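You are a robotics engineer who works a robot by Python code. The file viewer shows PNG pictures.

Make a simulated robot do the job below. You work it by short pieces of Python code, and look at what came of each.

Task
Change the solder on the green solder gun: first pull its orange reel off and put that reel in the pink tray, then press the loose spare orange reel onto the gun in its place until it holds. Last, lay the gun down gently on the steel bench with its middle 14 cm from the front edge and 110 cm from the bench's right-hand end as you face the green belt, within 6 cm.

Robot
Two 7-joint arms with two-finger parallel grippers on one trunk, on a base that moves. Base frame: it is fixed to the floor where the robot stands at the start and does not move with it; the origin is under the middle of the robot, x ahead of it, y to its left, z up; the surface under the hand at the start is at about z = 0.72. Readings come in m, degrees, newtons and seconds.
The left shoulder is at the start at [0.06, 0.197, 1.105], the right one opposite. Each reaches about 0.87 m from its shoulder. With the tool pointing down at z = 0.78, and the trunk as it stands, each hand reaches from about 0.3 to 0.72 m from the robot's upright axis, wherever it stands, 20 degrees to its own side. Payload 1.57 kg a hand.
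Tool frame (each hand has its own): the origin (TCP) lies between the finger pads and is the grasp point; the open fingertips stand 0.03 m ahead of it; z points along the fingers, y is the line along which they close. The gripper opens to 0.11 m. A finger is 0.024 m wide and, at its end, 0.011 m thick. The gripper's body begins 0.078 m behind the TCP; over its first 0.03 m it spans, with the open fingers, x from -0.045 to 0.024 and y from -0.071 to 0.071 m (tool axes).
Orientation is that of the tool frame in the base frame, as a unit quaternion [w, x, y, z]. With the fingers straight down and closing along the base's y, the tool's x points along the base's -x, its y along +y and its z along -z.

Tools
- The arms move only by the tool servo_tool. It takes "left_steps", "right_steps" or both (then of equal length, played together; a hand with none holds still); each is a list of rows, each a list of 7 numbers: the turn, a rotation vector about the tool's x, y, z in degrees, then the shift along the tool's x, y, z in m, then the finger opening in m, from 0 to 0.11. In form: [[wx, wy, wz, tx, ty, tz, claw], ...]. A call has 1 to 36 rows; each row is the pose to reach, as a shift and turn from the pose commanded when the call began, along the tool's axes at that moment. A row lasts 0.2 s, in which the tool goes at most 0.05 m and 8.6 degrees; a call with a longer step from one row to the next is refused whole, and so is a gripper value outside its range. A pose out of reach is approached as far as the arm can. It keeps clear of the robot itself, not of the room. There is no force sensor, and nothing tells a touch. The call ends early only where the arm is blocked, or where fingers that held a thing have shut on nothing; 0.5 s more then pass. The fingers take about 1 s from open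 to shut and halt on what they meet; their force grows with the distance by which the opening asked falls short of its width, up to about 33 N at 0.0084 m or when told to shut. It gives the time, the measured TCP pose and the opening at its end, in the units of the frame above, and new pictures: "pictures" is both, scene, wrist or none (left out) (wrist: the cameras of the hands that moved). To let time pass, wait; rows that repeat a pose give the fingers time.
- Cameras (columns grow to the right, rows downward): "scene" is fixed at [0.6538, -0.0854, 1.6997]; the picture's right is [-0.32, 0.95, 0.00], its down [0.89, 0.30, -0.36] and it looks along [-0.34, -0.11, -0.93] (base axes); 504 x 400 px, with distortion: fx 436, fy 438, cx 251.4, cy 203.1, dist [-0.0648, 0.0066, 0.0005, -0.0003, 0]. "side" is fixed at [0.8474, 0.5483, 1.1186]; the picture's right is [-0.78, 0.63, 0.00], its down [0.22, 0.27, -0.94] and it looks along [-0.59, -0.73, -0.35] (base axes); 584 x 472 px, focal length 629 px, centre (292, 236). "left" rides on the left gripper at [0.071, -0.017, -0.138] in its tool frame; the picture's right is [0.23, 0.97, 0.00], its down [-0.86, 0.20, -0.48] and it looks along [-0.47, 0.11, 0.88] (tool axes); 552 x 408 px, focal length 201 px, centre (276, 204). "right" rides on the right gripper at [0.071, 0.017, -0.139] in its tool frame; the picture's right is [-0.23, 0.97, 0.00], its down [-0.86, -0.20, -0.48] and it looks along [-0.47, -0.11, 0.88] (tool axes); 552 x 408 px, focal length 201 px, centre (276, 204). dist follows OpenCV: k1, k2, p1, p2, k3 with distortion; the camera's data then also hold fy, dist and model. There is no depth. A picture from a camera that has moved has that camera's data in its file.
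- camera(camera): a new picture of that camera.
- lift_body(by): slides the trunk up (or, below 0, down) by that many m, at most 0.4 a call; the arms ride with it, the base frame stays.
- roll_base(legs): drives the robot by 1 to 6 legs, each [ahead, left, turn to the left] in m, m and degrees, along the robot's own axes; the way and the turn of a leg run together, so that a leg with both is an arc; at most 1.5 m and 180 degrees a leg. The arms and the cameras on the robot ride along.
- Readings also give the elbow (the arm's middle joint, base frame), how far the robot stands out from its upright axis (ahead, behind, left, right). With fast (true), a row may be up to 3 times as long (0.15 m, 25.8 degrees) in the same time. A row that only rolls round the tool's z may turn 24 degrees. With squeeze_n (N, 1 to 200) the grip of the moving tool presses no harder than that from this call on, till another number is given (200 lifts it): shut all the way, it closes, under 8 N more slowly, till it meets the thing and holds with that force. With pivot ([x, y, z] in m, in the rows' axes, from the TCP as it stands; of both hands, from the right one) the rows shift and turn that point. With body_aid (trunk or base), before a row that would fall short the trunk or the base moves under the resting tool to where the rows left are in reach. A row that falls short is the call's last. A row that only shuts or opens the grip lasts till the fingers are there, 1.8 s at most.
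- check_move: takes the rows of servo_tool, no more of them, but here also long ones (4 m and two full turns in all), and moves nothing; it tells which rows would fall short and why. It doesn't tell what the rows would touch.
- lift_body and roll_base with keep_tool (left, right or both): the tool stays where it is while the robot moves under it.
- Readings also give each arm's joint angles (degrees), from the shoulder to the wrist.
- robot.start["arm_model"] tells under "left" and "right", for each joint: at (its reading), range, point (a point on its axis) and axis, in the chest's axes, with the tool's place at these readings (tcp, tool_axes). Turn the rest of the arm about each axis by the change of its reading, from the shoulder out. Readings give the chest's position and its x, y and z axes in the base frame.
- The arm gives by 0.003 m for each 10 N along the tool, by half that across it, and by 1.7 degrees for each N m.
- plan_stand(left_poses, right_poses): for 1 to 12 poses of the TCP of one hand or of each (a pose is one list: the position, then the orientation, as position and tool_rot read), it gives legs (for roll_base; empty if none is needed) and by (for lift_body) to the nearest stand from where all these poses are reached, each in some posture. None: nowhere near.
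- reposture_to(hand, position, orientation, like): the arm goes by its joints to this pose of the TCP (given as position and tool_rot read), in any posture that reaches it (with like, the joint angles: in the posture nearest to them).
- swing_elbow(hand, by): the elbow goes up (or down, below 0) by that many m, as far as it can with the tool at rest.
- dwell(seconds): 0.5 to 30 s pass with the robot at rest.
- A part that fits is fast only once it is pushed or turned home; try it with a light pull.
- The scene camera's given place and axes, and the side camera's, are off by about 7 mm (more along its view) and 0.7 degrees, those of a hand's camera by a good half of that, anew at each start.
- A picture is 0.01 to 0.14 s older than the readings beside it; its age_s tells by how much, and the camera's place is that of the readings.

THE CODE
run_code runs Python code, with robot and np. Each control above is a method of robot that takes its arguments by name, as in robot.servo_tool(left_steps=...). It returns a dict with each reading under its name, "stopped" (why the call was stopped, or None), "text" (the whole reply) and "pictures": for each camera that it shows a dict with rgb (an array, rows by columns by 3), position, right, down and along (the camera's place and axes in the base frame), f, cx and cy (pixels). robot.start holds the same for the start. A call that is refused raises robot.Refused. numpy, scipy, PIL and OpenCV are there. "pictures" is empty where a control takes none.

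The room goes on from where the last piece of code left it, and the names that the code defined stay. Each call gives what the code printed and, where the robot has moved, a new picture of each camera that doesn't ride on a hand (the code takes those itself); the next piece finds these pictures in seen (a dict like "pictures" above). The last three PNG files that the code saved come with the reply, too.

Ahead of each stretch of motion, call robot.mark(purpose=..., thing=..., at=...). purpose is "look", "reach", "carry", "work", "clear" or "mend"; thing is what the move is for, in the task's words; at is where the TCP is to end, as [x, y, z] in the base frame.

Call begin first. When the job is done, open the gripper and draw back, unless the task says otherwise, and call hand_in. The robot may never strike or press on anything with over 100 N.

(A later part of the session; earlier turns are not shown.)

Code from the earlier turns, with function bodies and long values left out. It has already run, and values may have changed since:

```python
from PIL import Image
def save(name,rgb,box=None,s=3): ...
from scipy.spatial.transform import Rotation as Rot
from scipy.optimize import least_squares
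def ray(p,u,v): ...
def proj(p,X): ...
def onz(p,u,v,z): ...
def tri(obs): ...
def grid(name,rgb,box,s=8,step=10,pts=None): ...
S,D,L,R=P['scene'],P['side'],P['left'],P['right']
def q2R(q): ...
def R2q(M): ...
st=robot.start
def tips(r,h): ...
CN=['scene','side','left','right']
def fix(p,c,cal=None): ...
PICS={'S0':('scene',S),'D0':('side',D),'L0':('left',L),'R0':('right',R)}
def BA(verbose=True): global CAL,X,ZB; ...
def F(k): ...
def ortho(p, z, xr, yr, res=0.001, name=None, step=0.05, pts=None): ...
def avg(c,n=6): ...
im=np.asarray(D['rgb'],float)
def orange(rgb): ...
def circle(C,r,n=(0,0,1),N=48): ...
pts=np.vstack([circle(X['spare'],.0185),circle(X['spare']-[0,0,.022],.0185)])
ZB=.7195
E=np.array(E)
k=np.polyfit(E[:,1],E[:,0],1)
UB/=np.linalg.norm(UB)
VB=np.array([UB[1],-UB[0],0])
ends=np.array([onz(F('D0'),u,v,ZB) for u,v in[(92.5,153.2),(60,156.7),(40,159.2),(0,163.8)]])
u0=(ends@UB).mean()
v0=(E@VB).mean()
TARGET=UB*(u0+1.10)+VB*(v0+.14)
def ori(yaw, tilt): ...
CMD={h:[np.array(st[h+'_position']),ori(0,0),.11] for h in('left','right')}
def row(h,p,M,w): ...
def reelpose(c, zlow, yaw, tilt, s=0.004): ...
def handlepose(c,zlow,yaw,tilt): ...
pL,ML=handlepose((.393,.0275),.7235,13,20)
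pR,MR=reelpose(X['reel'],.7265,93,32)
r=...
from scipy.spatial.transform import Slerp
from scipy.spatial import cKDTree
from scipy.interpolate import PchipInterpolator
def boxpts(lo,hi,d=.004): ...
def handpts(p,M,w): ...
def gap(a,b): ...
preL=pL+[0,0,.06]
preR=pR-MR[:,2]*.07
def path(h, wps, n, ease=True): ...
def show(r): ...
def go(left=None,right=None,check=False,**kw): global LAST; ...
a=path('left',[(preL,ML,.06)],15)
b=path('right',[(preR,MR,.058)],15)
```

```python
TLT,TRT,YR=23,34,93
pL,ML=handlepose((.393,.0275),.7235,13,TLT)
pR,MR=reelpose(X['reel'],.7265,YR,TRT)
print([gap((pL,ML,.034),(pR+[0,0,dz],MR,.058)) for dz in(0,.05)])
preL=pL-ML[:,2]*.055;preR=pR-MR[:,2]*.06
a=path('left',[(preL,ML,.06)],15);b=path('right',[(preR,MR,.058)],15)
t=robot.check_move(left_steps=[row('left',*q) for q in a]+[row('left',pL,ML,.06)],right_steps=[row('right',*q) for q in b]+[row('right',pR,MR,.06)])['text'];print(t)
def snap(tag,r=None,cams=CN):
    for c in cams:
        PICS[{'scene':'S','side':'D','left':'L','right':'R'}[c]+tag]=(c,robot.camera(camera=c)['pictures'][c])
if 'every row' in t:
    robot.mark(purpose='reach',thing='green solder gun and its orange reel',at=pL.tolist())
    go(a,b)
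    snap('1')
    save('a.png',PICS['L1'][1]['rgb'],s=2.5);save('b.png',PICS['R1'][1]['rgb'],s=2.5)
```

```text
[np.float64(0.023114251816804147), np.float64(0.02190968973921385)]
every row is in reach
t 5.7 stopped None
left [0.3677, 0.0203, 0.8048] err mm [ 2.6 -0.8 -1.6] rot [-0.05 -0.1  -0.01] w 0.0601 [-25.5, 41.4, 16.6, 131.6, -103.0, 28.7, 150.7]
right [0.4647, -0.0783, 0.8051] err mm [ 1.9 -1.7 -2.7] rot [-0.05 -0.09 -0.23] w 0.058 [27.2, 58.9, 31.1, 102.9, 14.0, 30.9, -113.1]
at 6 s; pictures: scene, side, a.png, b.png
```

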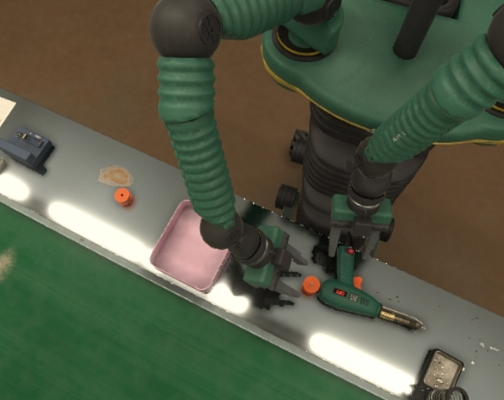

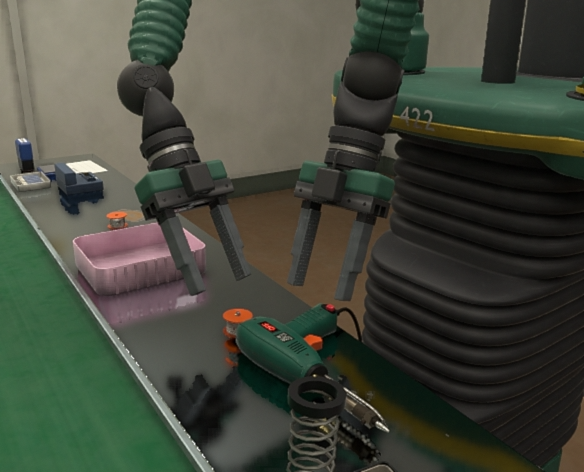

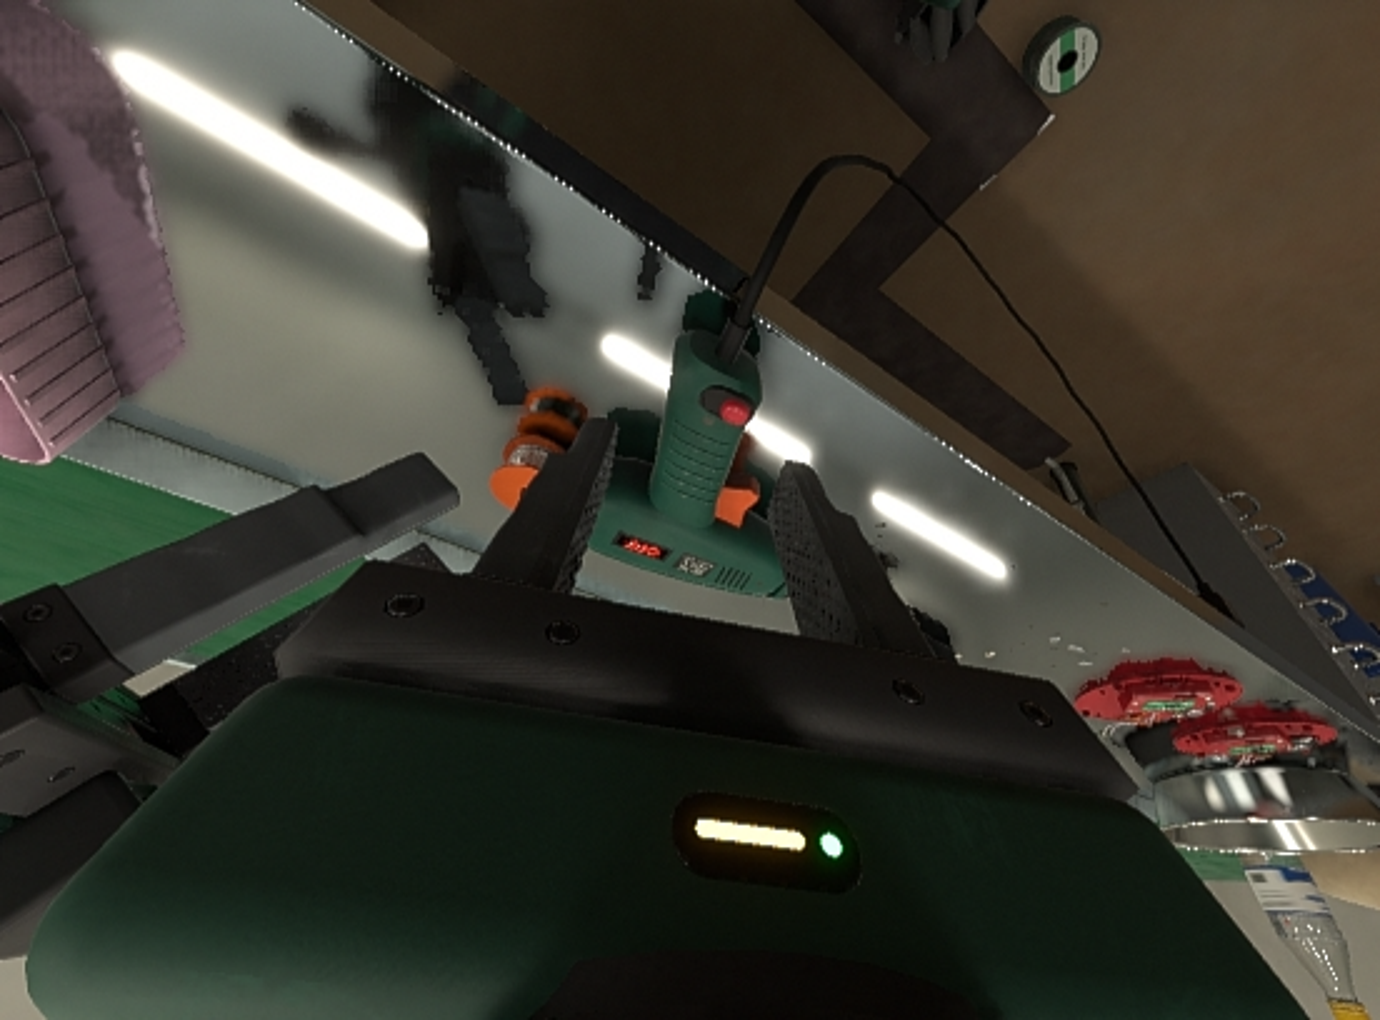

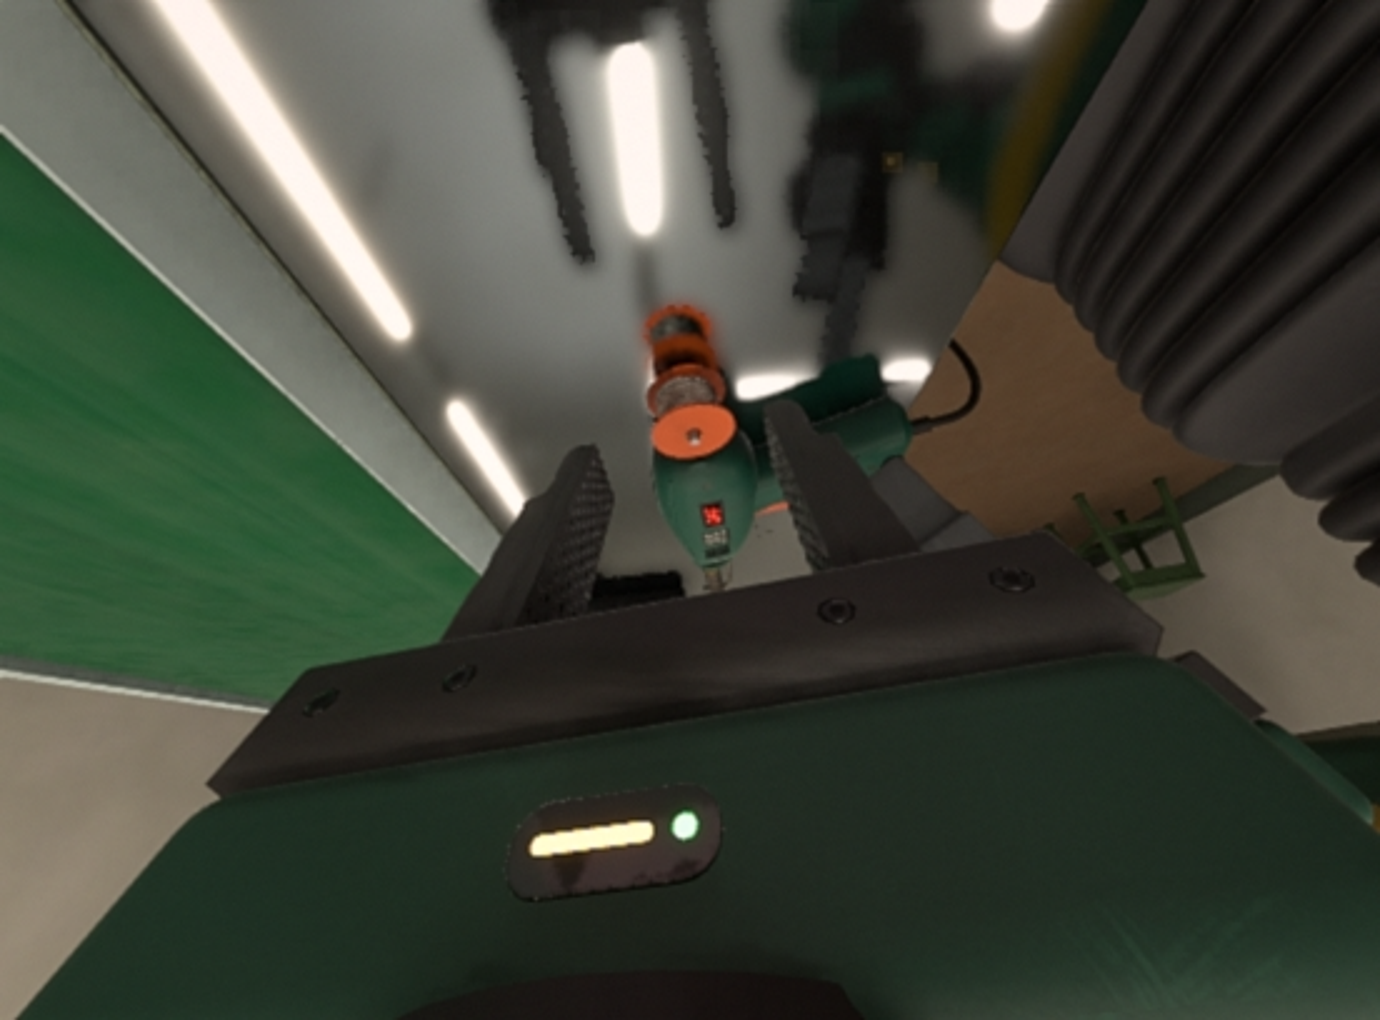

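```python
print(LAST['text'])
r1=robot.camera(camera='side');print(r1['text'])
TL1,TR1=tips(LAST,'left'),tips(LAST,'right')
lm=np.array([X[n] for n in['reel','button','disp','qr','sc1','sc2','sc3']])
grid('a.png',PICS['L1'][1]['rgb'],(150,115,340,250),s=7,pts=proj(F('L1'),np.vstack([TL1[[0,1,4,5]],TR1,lm])))
grid('b.png',PICS['R1'][1]['rgb'],(215,120,375,245),s=8,pts=proj(F('R1'),np.vstack([TR1[[0,1,4,5]],lm])))
grid('c.png',PICS['D1'][1]['rgb'],(175,240,365,350),s=7,pts=proj(F('D1'),np.vstack([TL1,TR1,lm])))
print(proj(F('L1'),lm),proj(F('R1'),lm));print(proj(F('D1'),np.vstack([TL1,TR1])));print(proj(F('L1'),np.vstack([TL1,TR1])),proj(F('R1'),TR1))
```

```text
time_s: 5.7
left_position: [0.3677, 0.0203, 0.8048]
left_tool_rot: [0.199, -0.111, 0.974, 0.022]
left_width: 0.0601
left_joint angles: [-25.5, 41.4, 16.6, 131.6, -103.0, 28.7, 150.7]
left_elbow: [0.264, 0.0902, 1.3145]
right_position: [0.4647, -0.0783, 0.8051]
right_tool_rot: [-0.202, 0.693, -0.66, -0.211]
right_width: 0.058
right_joint angles: [27.2, 58.9, 31.1, 102.9, 14.0, 30.9, -113.1]
right_elbow: [0.3176, -0.3115, 1.2396]
left joints allow a turn about the tool's z of: [10.0, -20.0]
right joints allow a turn about the tool's z of: [320.0, -120.0]
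trunk travel left (down, up): [-0.6, 0.39]
robot x, y, heading: [0.0008, -0.0005, -0.2]
stands out: [0.525, 0.296, 0.29, 0.376]
chest position: [-0.0178, 0.0038, 1.1088]
chest axes: [[0.9999, 0.0004, 0.0163], [-0.0003, 1.0, -0.0036], [-0.0163, 0.0036, 0.9999]]
taken
[[210.5734 196.1538]
 [293.6981 164.0196]
 [256.4635 218.7709]
 [277.6704 225.8868]
 [235.8513 210.2279]
 [303.8306 233.0372]
 [283.1599 167.6022]] [[277.1259 171.6818]
 [356.4825 188.6285]
 [284.4816 205.4809]
 [286.2676 214.5127]
 [282.5307 193.7732]
 [287.6308 222.7205]
 [348.6302 186.2754]]
[[292.1827 284.6683]
 [302.728  285.5559]
 [285.2397 282.3833]
 [295.8721 283.3196]
 [332.1724 297.8291]
 [342.164  298.4193]
 [339.8916 300.3696]
 [349.7662 300.899 ]
 [206.4029 289.6311]
 [197.6043 294.3031]
 [198.7857 292.2856]
 [190.0913 296.9357]
 [244.3736 276.3989]
 [235.1048 281.1627]
 [251.1851 274.0251]
 [241.8407 278.8024]]
[[243.441  193.725 ]
 [247.6233 169.5001]
 [231.6045 191.276 ]
 [235.057  166.7275]
 [305.5175 206.5691]
 [313.3585 184.004 ]
 [316.4264 208.8263]
 [324.8811 186.5464]
 [181.4956 229.7552]
 [168.7494 215.8391]
 [181.2239 233.8699]
 [168.8939 220.3454]
 [183.2997 202.4353]
 [167.7934 186.0296]
 [183.7344 195.8529]
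 [167.564  178.8758]] [[245.7714 199.4463]
 [237.5004 175.4473]
 [234.3806 201.8587]
 [225.4253 178.1757]
 [308.2775 186.2084]
 [303.9374 160.4358]
 [320.618  183.5948]
 [317.0892 157.4642]]
at 6 s; pictures: a.png, b.png, c.png
```

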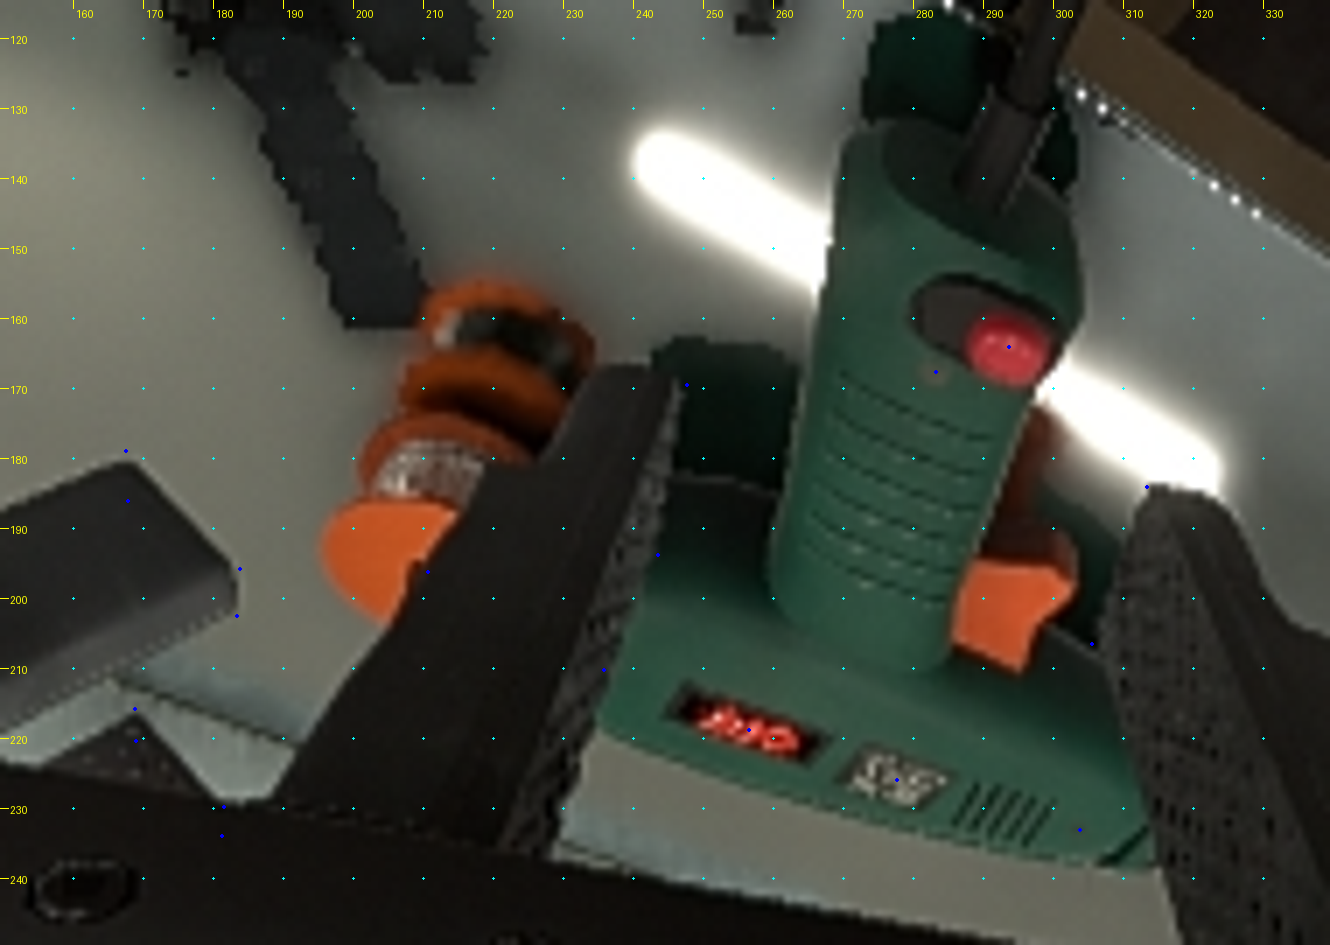

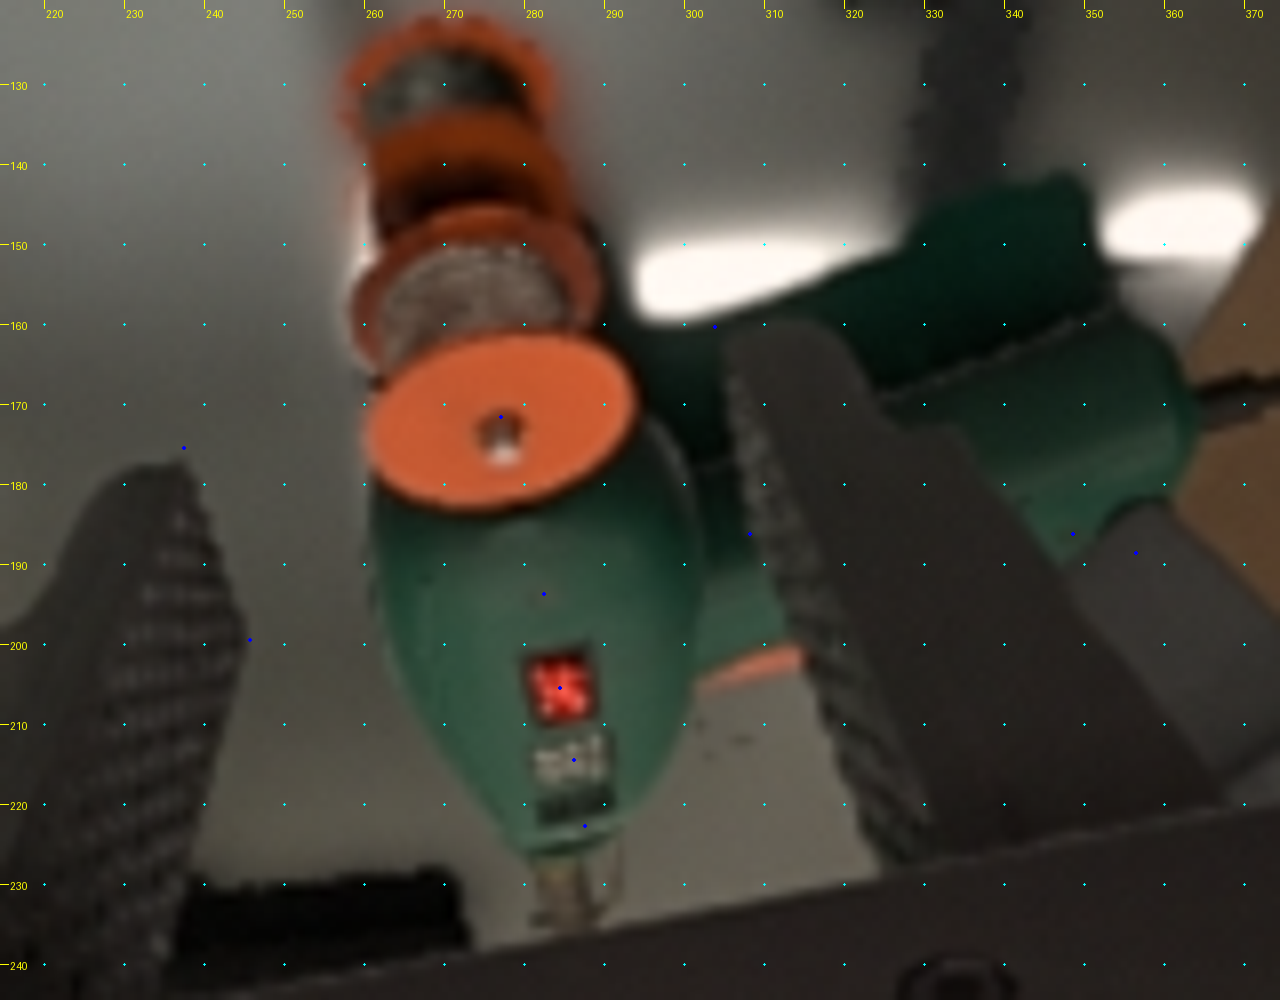

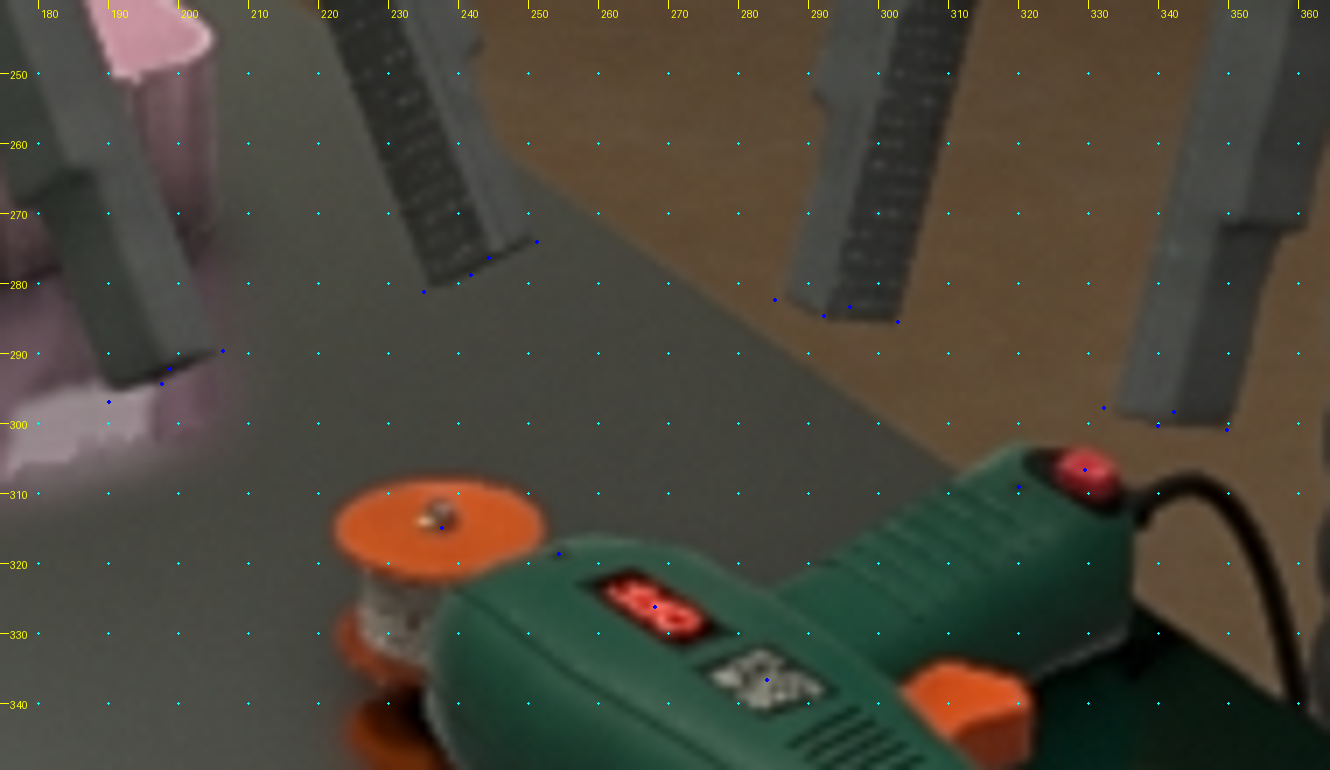

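```python
def fingerfoot(p,M,w,z):
    out=[]
    for s in(-1,1):
        for t in(0,.011):
            for sx in(-.012,.012):
                q=p+M@[sx,s*(w/2+t),0];out.append(q+M[:,2]*(z-q[2])/M[2,2])
    return np.array(out)
ff=fingerfoot(pL,ML,.034,.74)
a=ortho(F('L1'),.74,(.34,.47),(-.03,.09),.0002,step=.01,pts=ff)
b=ortho(F('L0'),.74,(.34,.47),(-.03,.09),.0002,step=.01,pts=ff)
Image.fromarray(np.hstack([a,b])).save('a.png')
mid=np.array([.437,.072,0]);dl=TARGET-mid;print(dl)
print(robot.check_move(left_steps=[row('left',q,ML,.034) for q in[pL,pL+[0,0,.03],pL+dl+[0,0,.03],pL+dl,pL+dl+[0,0,.12]]],right_steps=[row('right',preR+[0,-.22,.1],MR,.06)]*5)['text'])
```

```text
[ 0.0392 -0.1128  0.    ]
every row is in reach
at 6 s; pictures: scene, side, a.png
```

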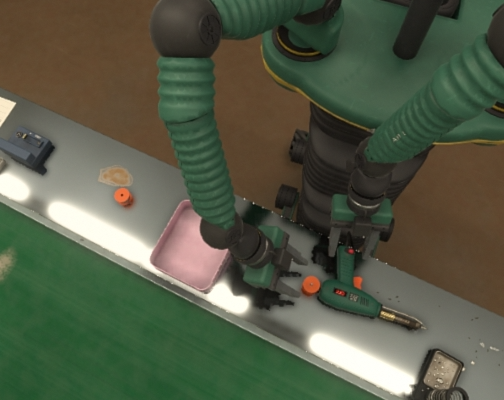

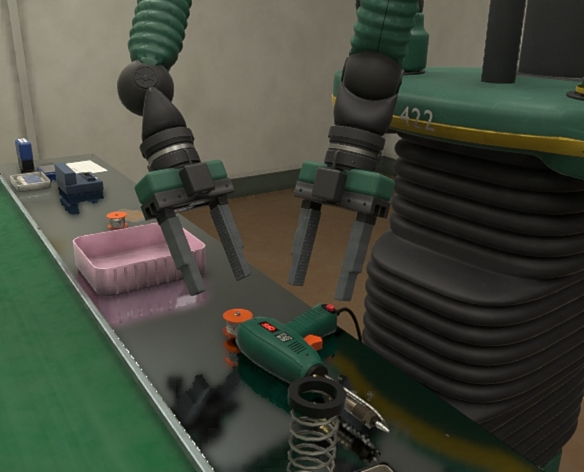

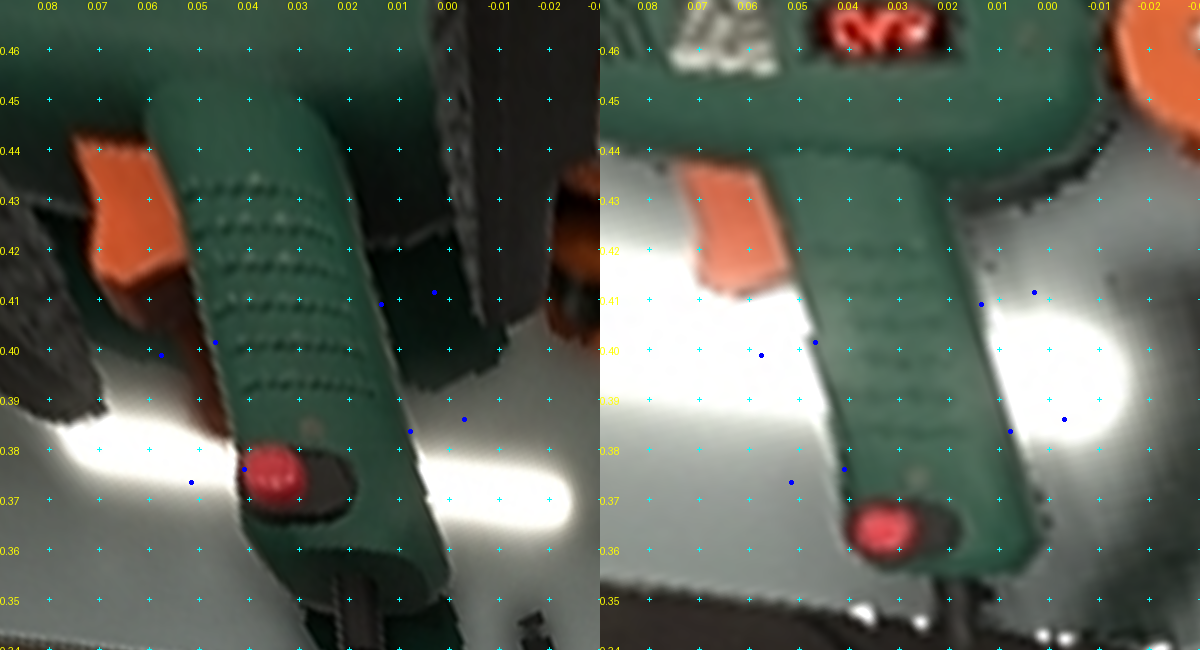

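```python
def sync(h): CMD[h][0]=np.array(LAST[h+'_position'])
sync('left');sync('right')
pL,ML=handlepose((.393,.0275),.7235,14.5,TLT)
robot.mark(purpose='reach',thing='green solder gun',at=pL.tolist())
go(left=path('left',[(pL,ML,.06)],6)+[(pL,ML,0.)])
snap('2')
grid('a.png',PICS['L2'][1]['rgb'],(150,115,370,275),s=6,pts=proj(F('L2'),lm))
grid('b.png',PICS['R2'][1]['rgb'],(215,120,375,245),s=8,pts=proj(F('R2'),lm))
grid('c.png',PICS['D2'][1]['rgb'],(175,260,365,370),s=7,pts=proj(F('D2'),lm))
```

```text
t 8.3 stopped None
left [0.3863, 0.0244, 0.7551] err mm [ 0.2 -1.3 -0.7] rot [-0.39  0.04  0.08] w 0.0383 [-23.6, 51.8, 15.5, 125.6, -112.8, 30.6, 158.2]
right [0.4646, -0.0783, 0.8053] err mm [-0.1  0.   0.2] rot [-0.1  -0.14 -0.33] w 0.058 [27.2, 58.8, 31.1, 103.0, 14.0, 30.8, -113.1]
at 8 s; pictures: scene, side, a.png, b.png, c.png
```

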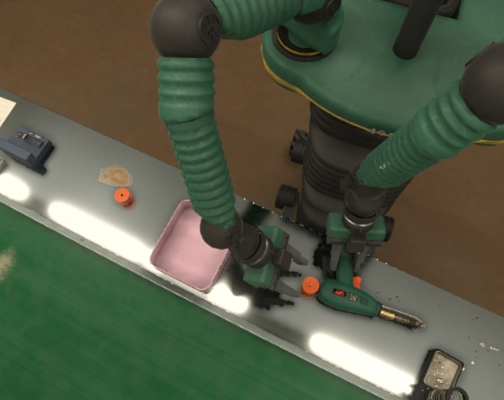

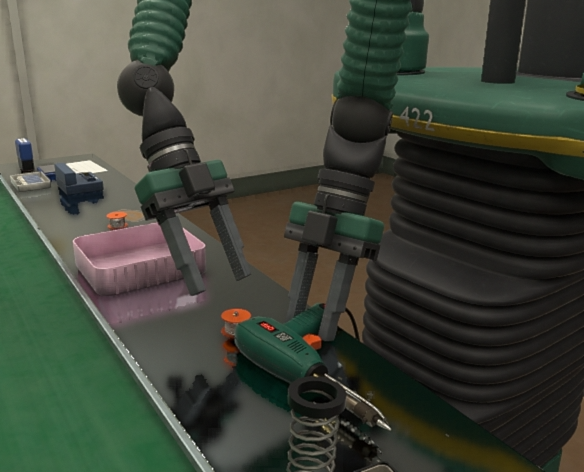

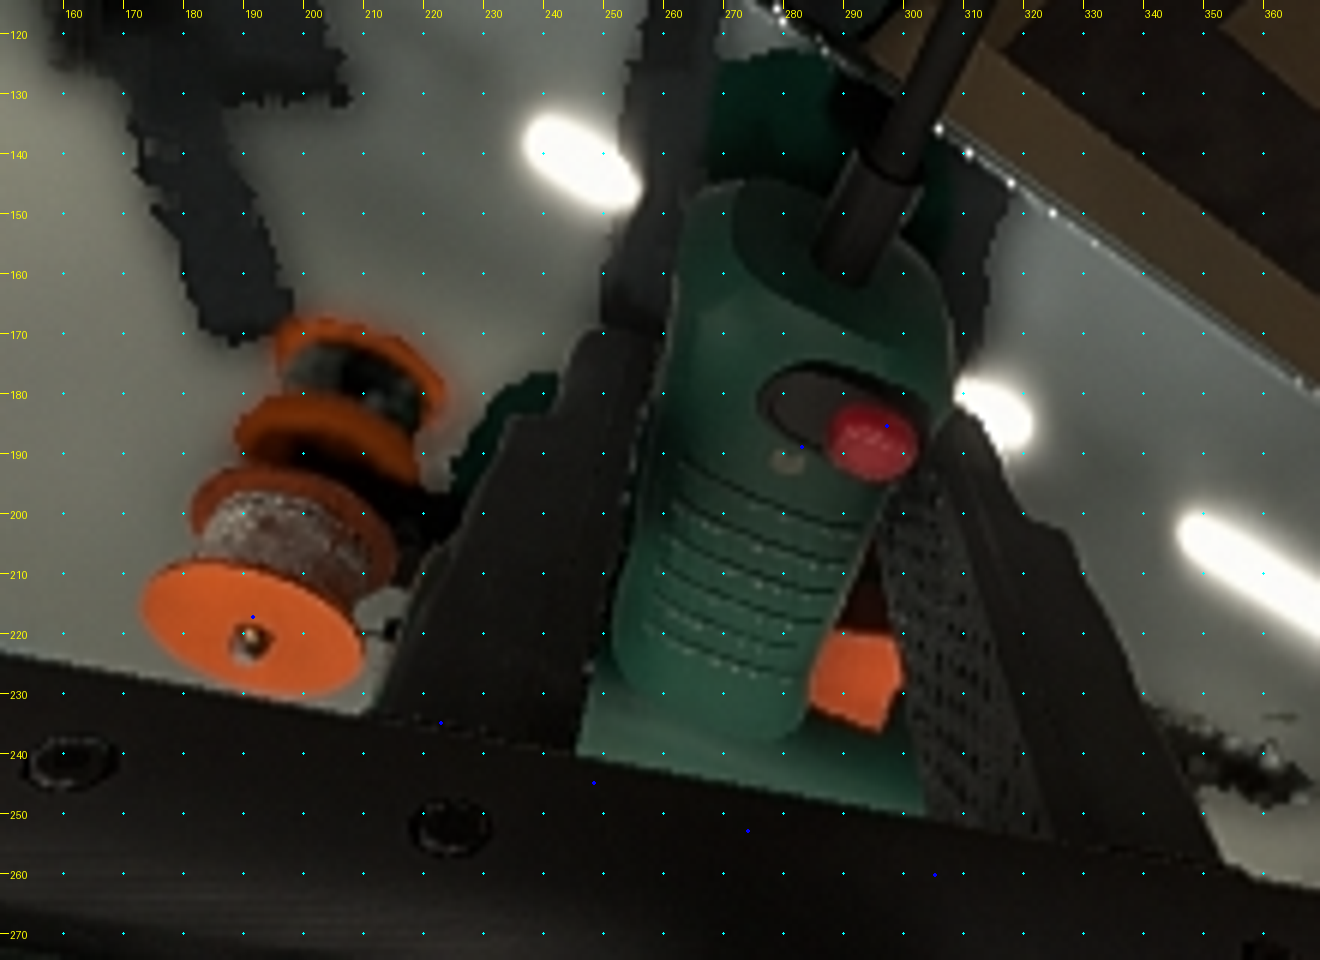

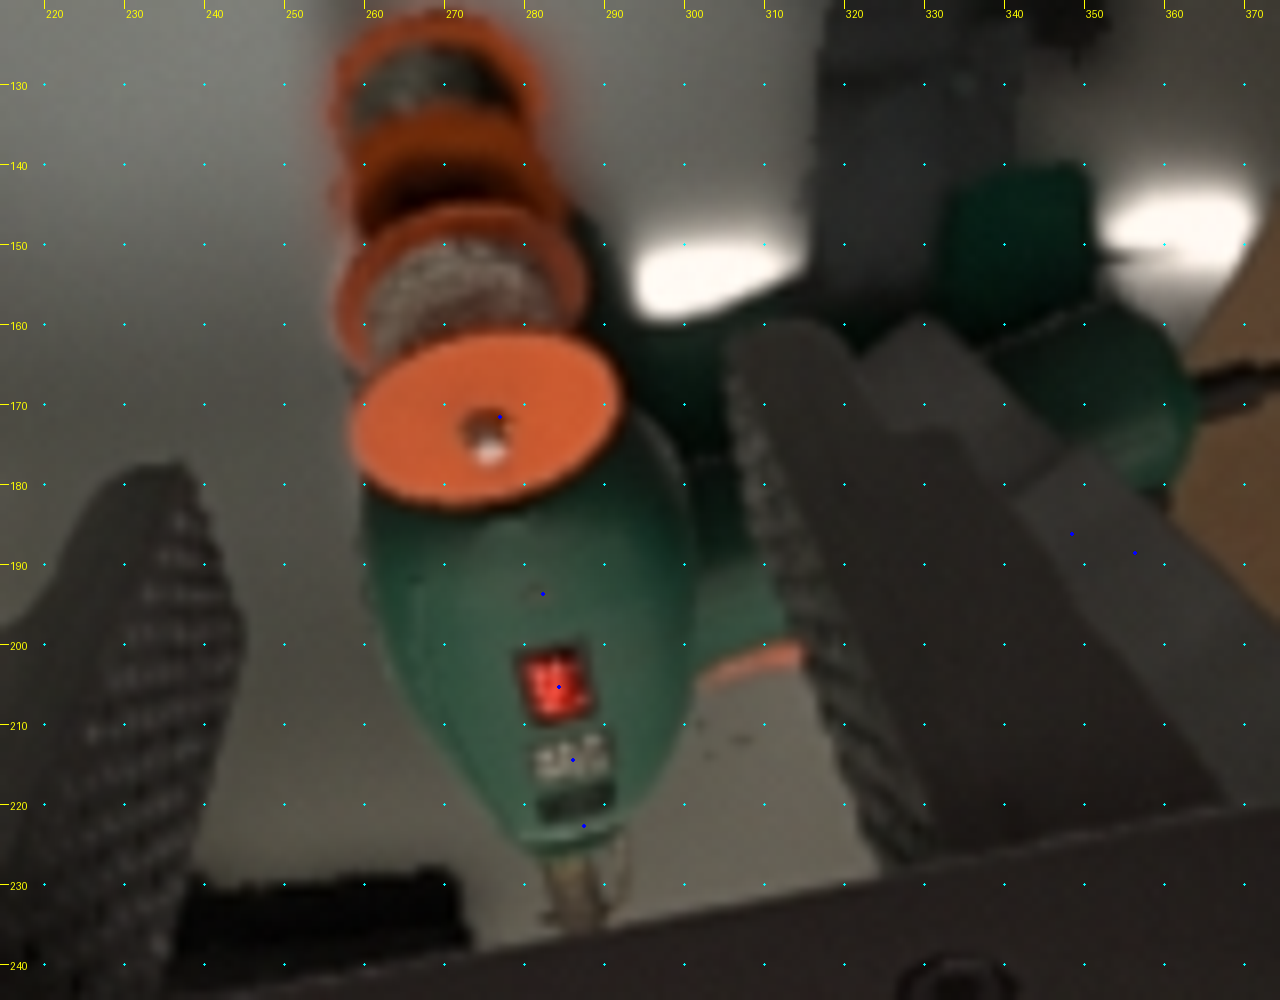

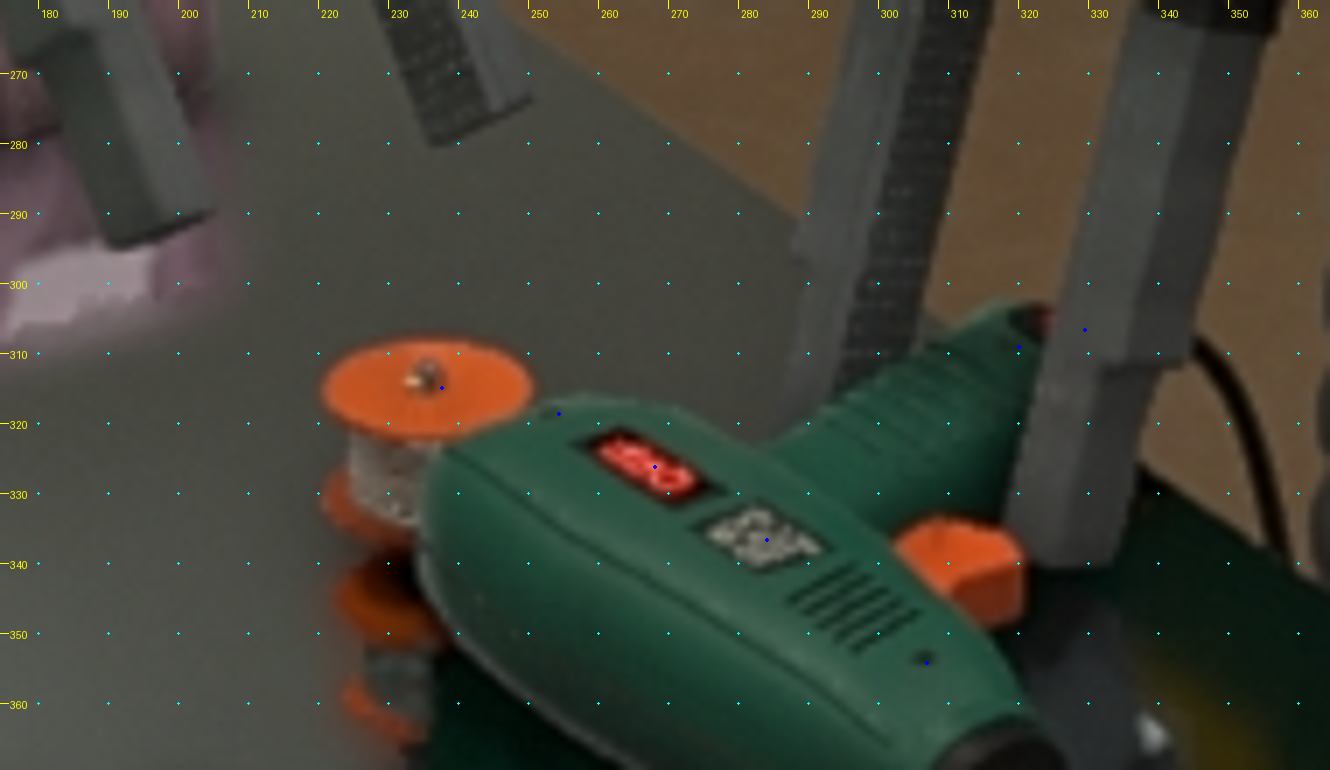

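```python
from scipy.ndimage import map_coordinates,gaussian_filter1d
def edgepts(p,C,r,n,span=3.0,thr=12):
    a=np.asarray(p['rgb'],float);ch=a[...,0]-.5*a[...,2]
    c=proj(p,C);e=proj(p,circle(C,r,n,72));out=[]
    for i in range(72):
        t=e[(i+1)%72]-e[i-1];nn=np.array([t[1],-t[0]]);nn/=np.linalg.norm(nn)
        if nn@(e[i]-c)<0:nn=-nn
        s=np.arange(-span,span+.01,.1);q=e[i]+np.outer(s,nn)
        v=map_coordinates(ch,[q[:,1],q[:,0]],order=1);g=-gaussian_filter1d(v,5,order=1,mode='nearest')*10
        j=g.argmax()
        ins=q[j]-nn*2;col=a[int(round(ins[1])),int(round(ins[0]))]
        if g[j]>thr and 3<j<len(s)-4 and col[0]>150 and col[0]>1.7*col[1]:out.append(q[j])
    return np.array(out).reshape(-1,2)
def fitreel(ps,C,r=.0185,n=(0,0,1),fit_n=True,fit_r=True,fixz=False):
    x=np.r_[C,r,n[0]/n[2],n[1]/n[2]];x0=x.copy()
    for it in range(4):
        E=[edgepts(p,x[:3],x[3],(x[4],x[5],1),span=(4,3,2,2)[it]) for p in ps]
        RS=[np.array([ray(p,*q)[1] for q in e]).reshape(-1,3) for p,e in zip(ps,E)]
        def res(x):
            nn=np.array([x[4],x[5],1]);o=[]
            for p,d in zip(ps,RS):
                t=((x[:3]-p['position'])@nn)/(d@nn);Q=p['position']+d*t[:,None]
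                o+=list((np.linalg.norm(Q-x[:3],axis=1)-x[3])/.0004)
            o+=[(x[3]-r)/(.001 if fit_r else 1e-6),(x[4]-x0[4])/(.2 if fit_n else 1e-5),(x[5]-x0[5])/(.2 if fit_n else 1e-5),(x[2]-x0[2])/(1e-6 if fixz else .02)]
            return o
        s=least_squares(res,x,x_scale=[.001]*4+[.05]*2,loss='soft_l1');x=s.x
    print('C',x[:3],'r %.4f'%x[3],'tilt deg',np.round(np.degrees(np.arctan(x[4:])),1),'n',[len(e) for e in E],'rms %.2f'%np.sqrt(np.mean(s.fun**2)))
    return x[:3],np.array([x[4],x[5],1])/np.linalg.norm([x[4],x[5],1])
fitreel([F(k) for k in('L0','R0','D0','S0','R1')],X['reel'])
C2,N2=fitreel([F(k) for k in('L2','R2','D2')],X['reel']+[.002,0,0])
for k in('L2','R2','D2','S2'):fitreel([F(k)],C2,fit_n=False,fixz=True)
```

```text
C [ 0.4608 -0.032   0.75  ] r 0.0184 tilt deg [-1.8  0.1] n [72, 72, 72, 72, 72] rms 1.22
C [ 0.4635 -0.0321  0.7506] r 0.0182 tilt deg [-1.7  0.4] n [72, 72, 72] rms 1.95
C [ 0.4643 -0.0313  0.7506] r 0.0186 tilt deg [-0. -0.] n [72] rms 2.34
C [ 0.4625 -0.0329  0.7506] r 0.0183 tilt deg [-0. -0.] n [72] rms 1.02
C [ 0.4637 -0.0322  0.7506] r 0.0181 tilt deg [-0.  0.] n [72] rms 1.07
C [ 0.4631 -0.0333  0.7506] r 0.0182 tilt deg [ 0. -0.] n [72] rms 0.68
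at 8 s; pictures: none, as the robot has not moved
```

```python
def reelgrip(top,n,yaw,depth=.0195):
    p,M=reelpose((0,0),-depth,yaw,TRT)
    n=np.array(n,float)/np.linalg.norm(n);Q=Rot.from_rotvec(np.cross([0,0,1],n)).as_matrix()
    return np.array(top)+Q@p,Q@M
NG=np.array([-.028,0,1]);NG/=np.linalg.norm(NG)
CG=np.array([.4628,-.0328,.7505])
pR,MR=reelgrip(CG,NG,YR)
print(gap((pL,ML,.038),(pR,MR,.058)),gap((pL,ML,.038),(pR+NG*.04,MR,.037)))
robot.mark(purpose='reach',thing="gun's orange reel",at=pR.tolist())
go(right=path('right',[(pR,MR,.056)],6)+[(pR,MR,0.)])
snap('3');G3=LAST
def views(t,pts=None):
    grid('a.png',PICS['L'+t][1]['rgb'],(120,130,340,275),s=6,pts=None if pts is None else proj(F('L'+t),pts))
    grid('b.png',PICS['R'+t][1]['rgb'],(205,120,365,250),s=8,pts=None if pts is None else proj(F('R'+t),pts))
    grid('c.png',PICS['D'+t][1]['rgb'],(185,255,335,370),s=8,pts=None if pts is None else proj(F('D'+t),pts))
views('3',circle(CG,.0184,NG,24))
```

```text
0.02290682857066506 0.024292895721376363
t 10.3 stopped None
left [0.3862, 0.0245, 0.7551] err mm [ 0.1 -1.2 -0.7] rot [-0.31 -0.07  0.32] w 0.0383 [-23.6, 51.8, 15.5, 125.6, -112.7, 30.6, 158.1]
right [0.4635, -0.0431, 0.7647] err mm [0.5 0.5 2.1] rot [-0.21 -0.17  0.02] w 0.0348 [23.3, 65.6, 31.3, 101.4, 13.5, 23.4, -113.6]
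at 10 s; pictures: scene, side, a.png, b.png, c.png
```

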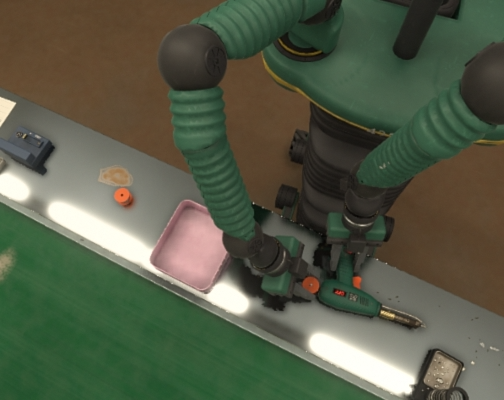

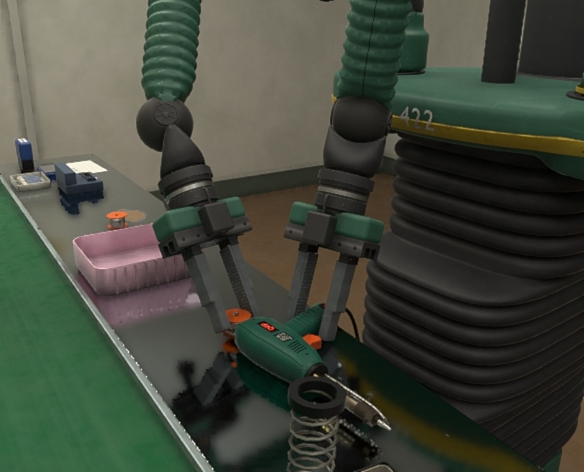

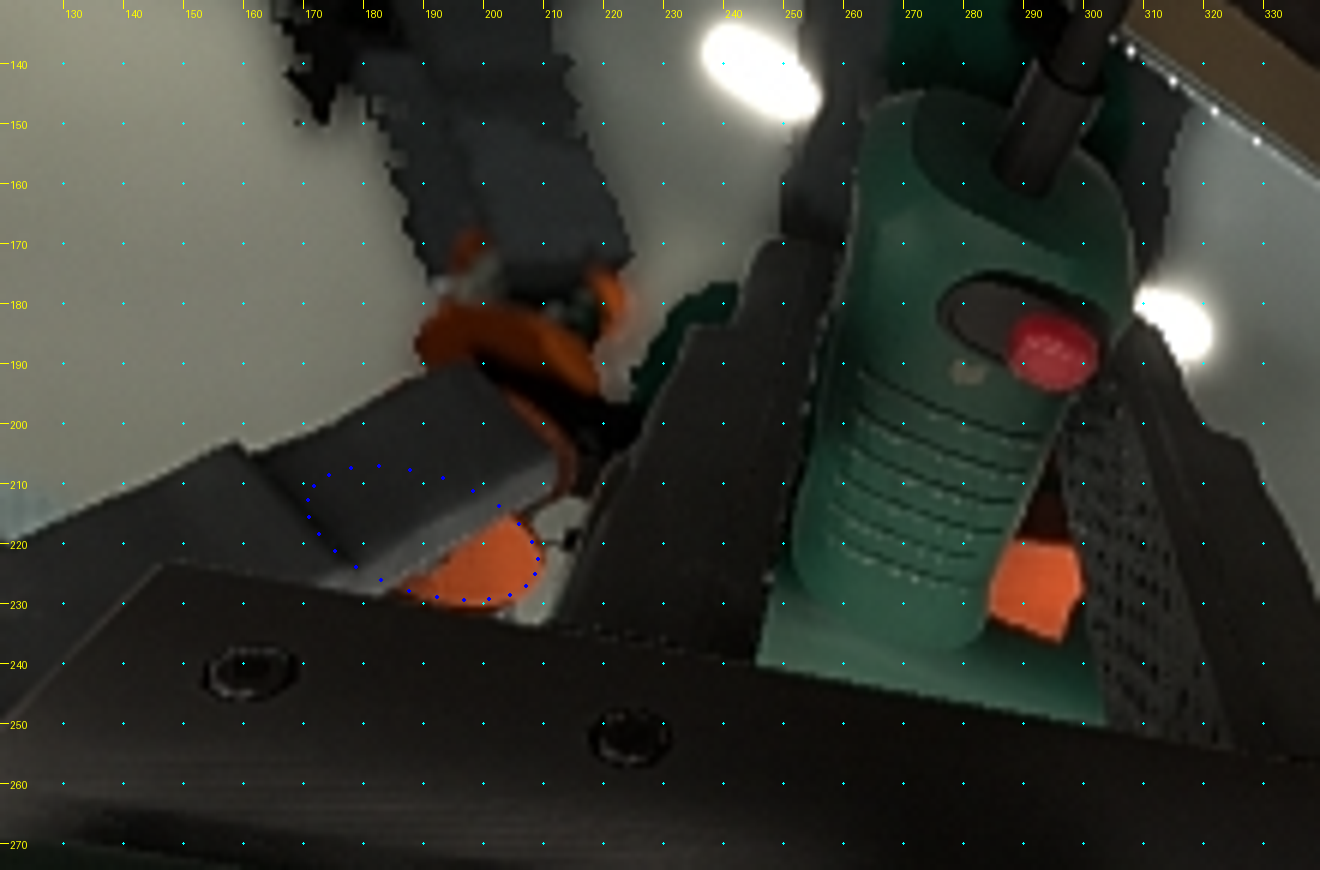

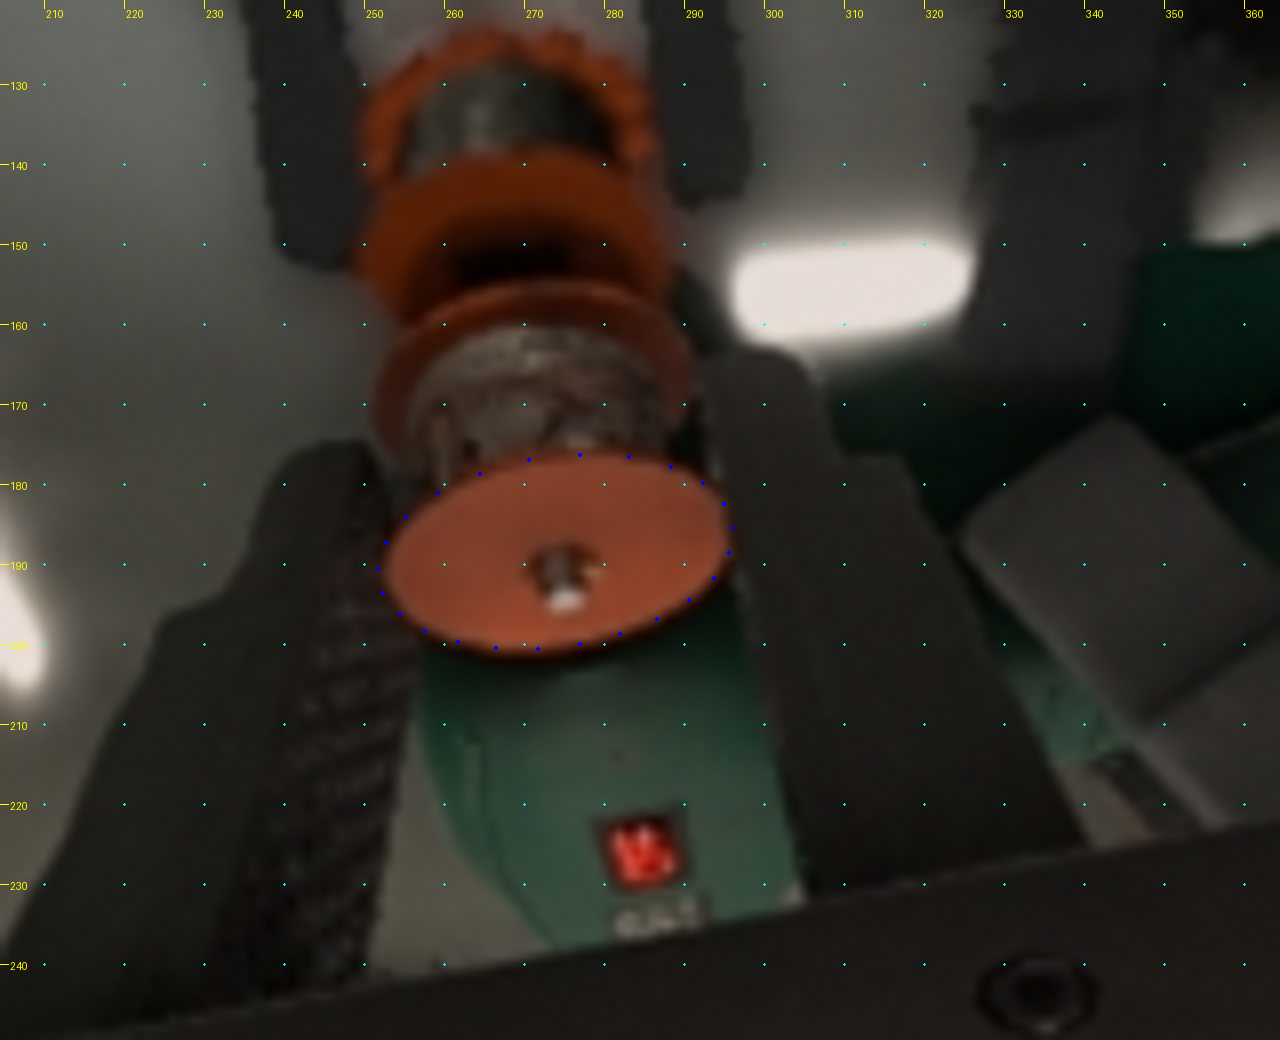

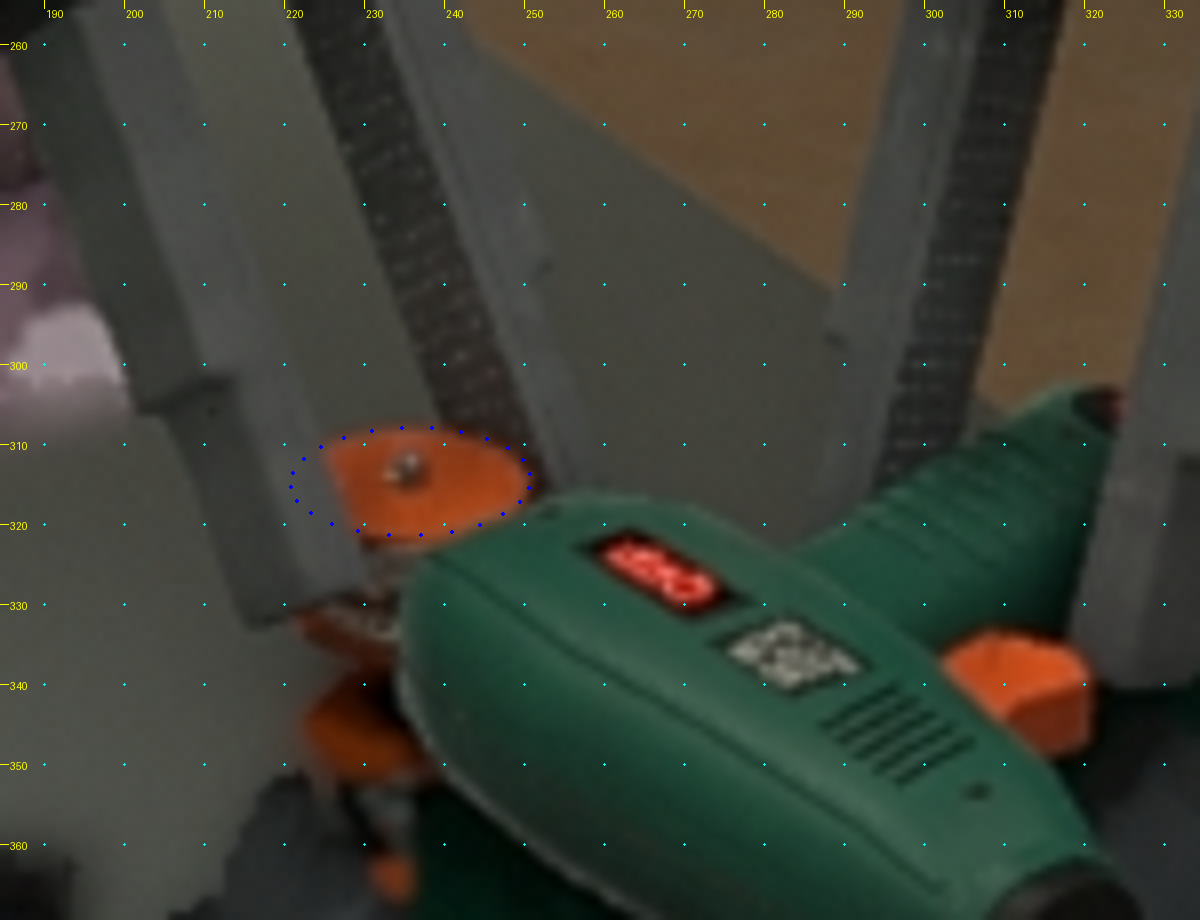

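```python
robot.mark(purpose='work',thing="gun's orange reel",at=(pR+NG*.04).tolist())
go(right=path('right',[(pR+NG*.010,MR,0.)],4,ease=False))
snap('4');views('4',circle(CG,.0184,NG,24))
```

```text
t 11.6 stopped None
left [0.3862, 0.0245, 0.7551] err mm [ 0.1 -1.2 -0.7] rot [-0.42  0.03  0.19] w 0.0383 [-23.6, 51.8, 15.5, 125.6, -112.8, 30.6, 158.2]
right [0.4624, -0.0438, 0.7744] err mm [-0.3 -0.2  1.8] rot [-0.24 -0.2   0.09] w 0.0348 [23.5, 63.9, 31.6, 102.3, 13.6, 23.9, -113.0]
at 12 s; pictures: scene, side, a.png, b.png, c.png
```

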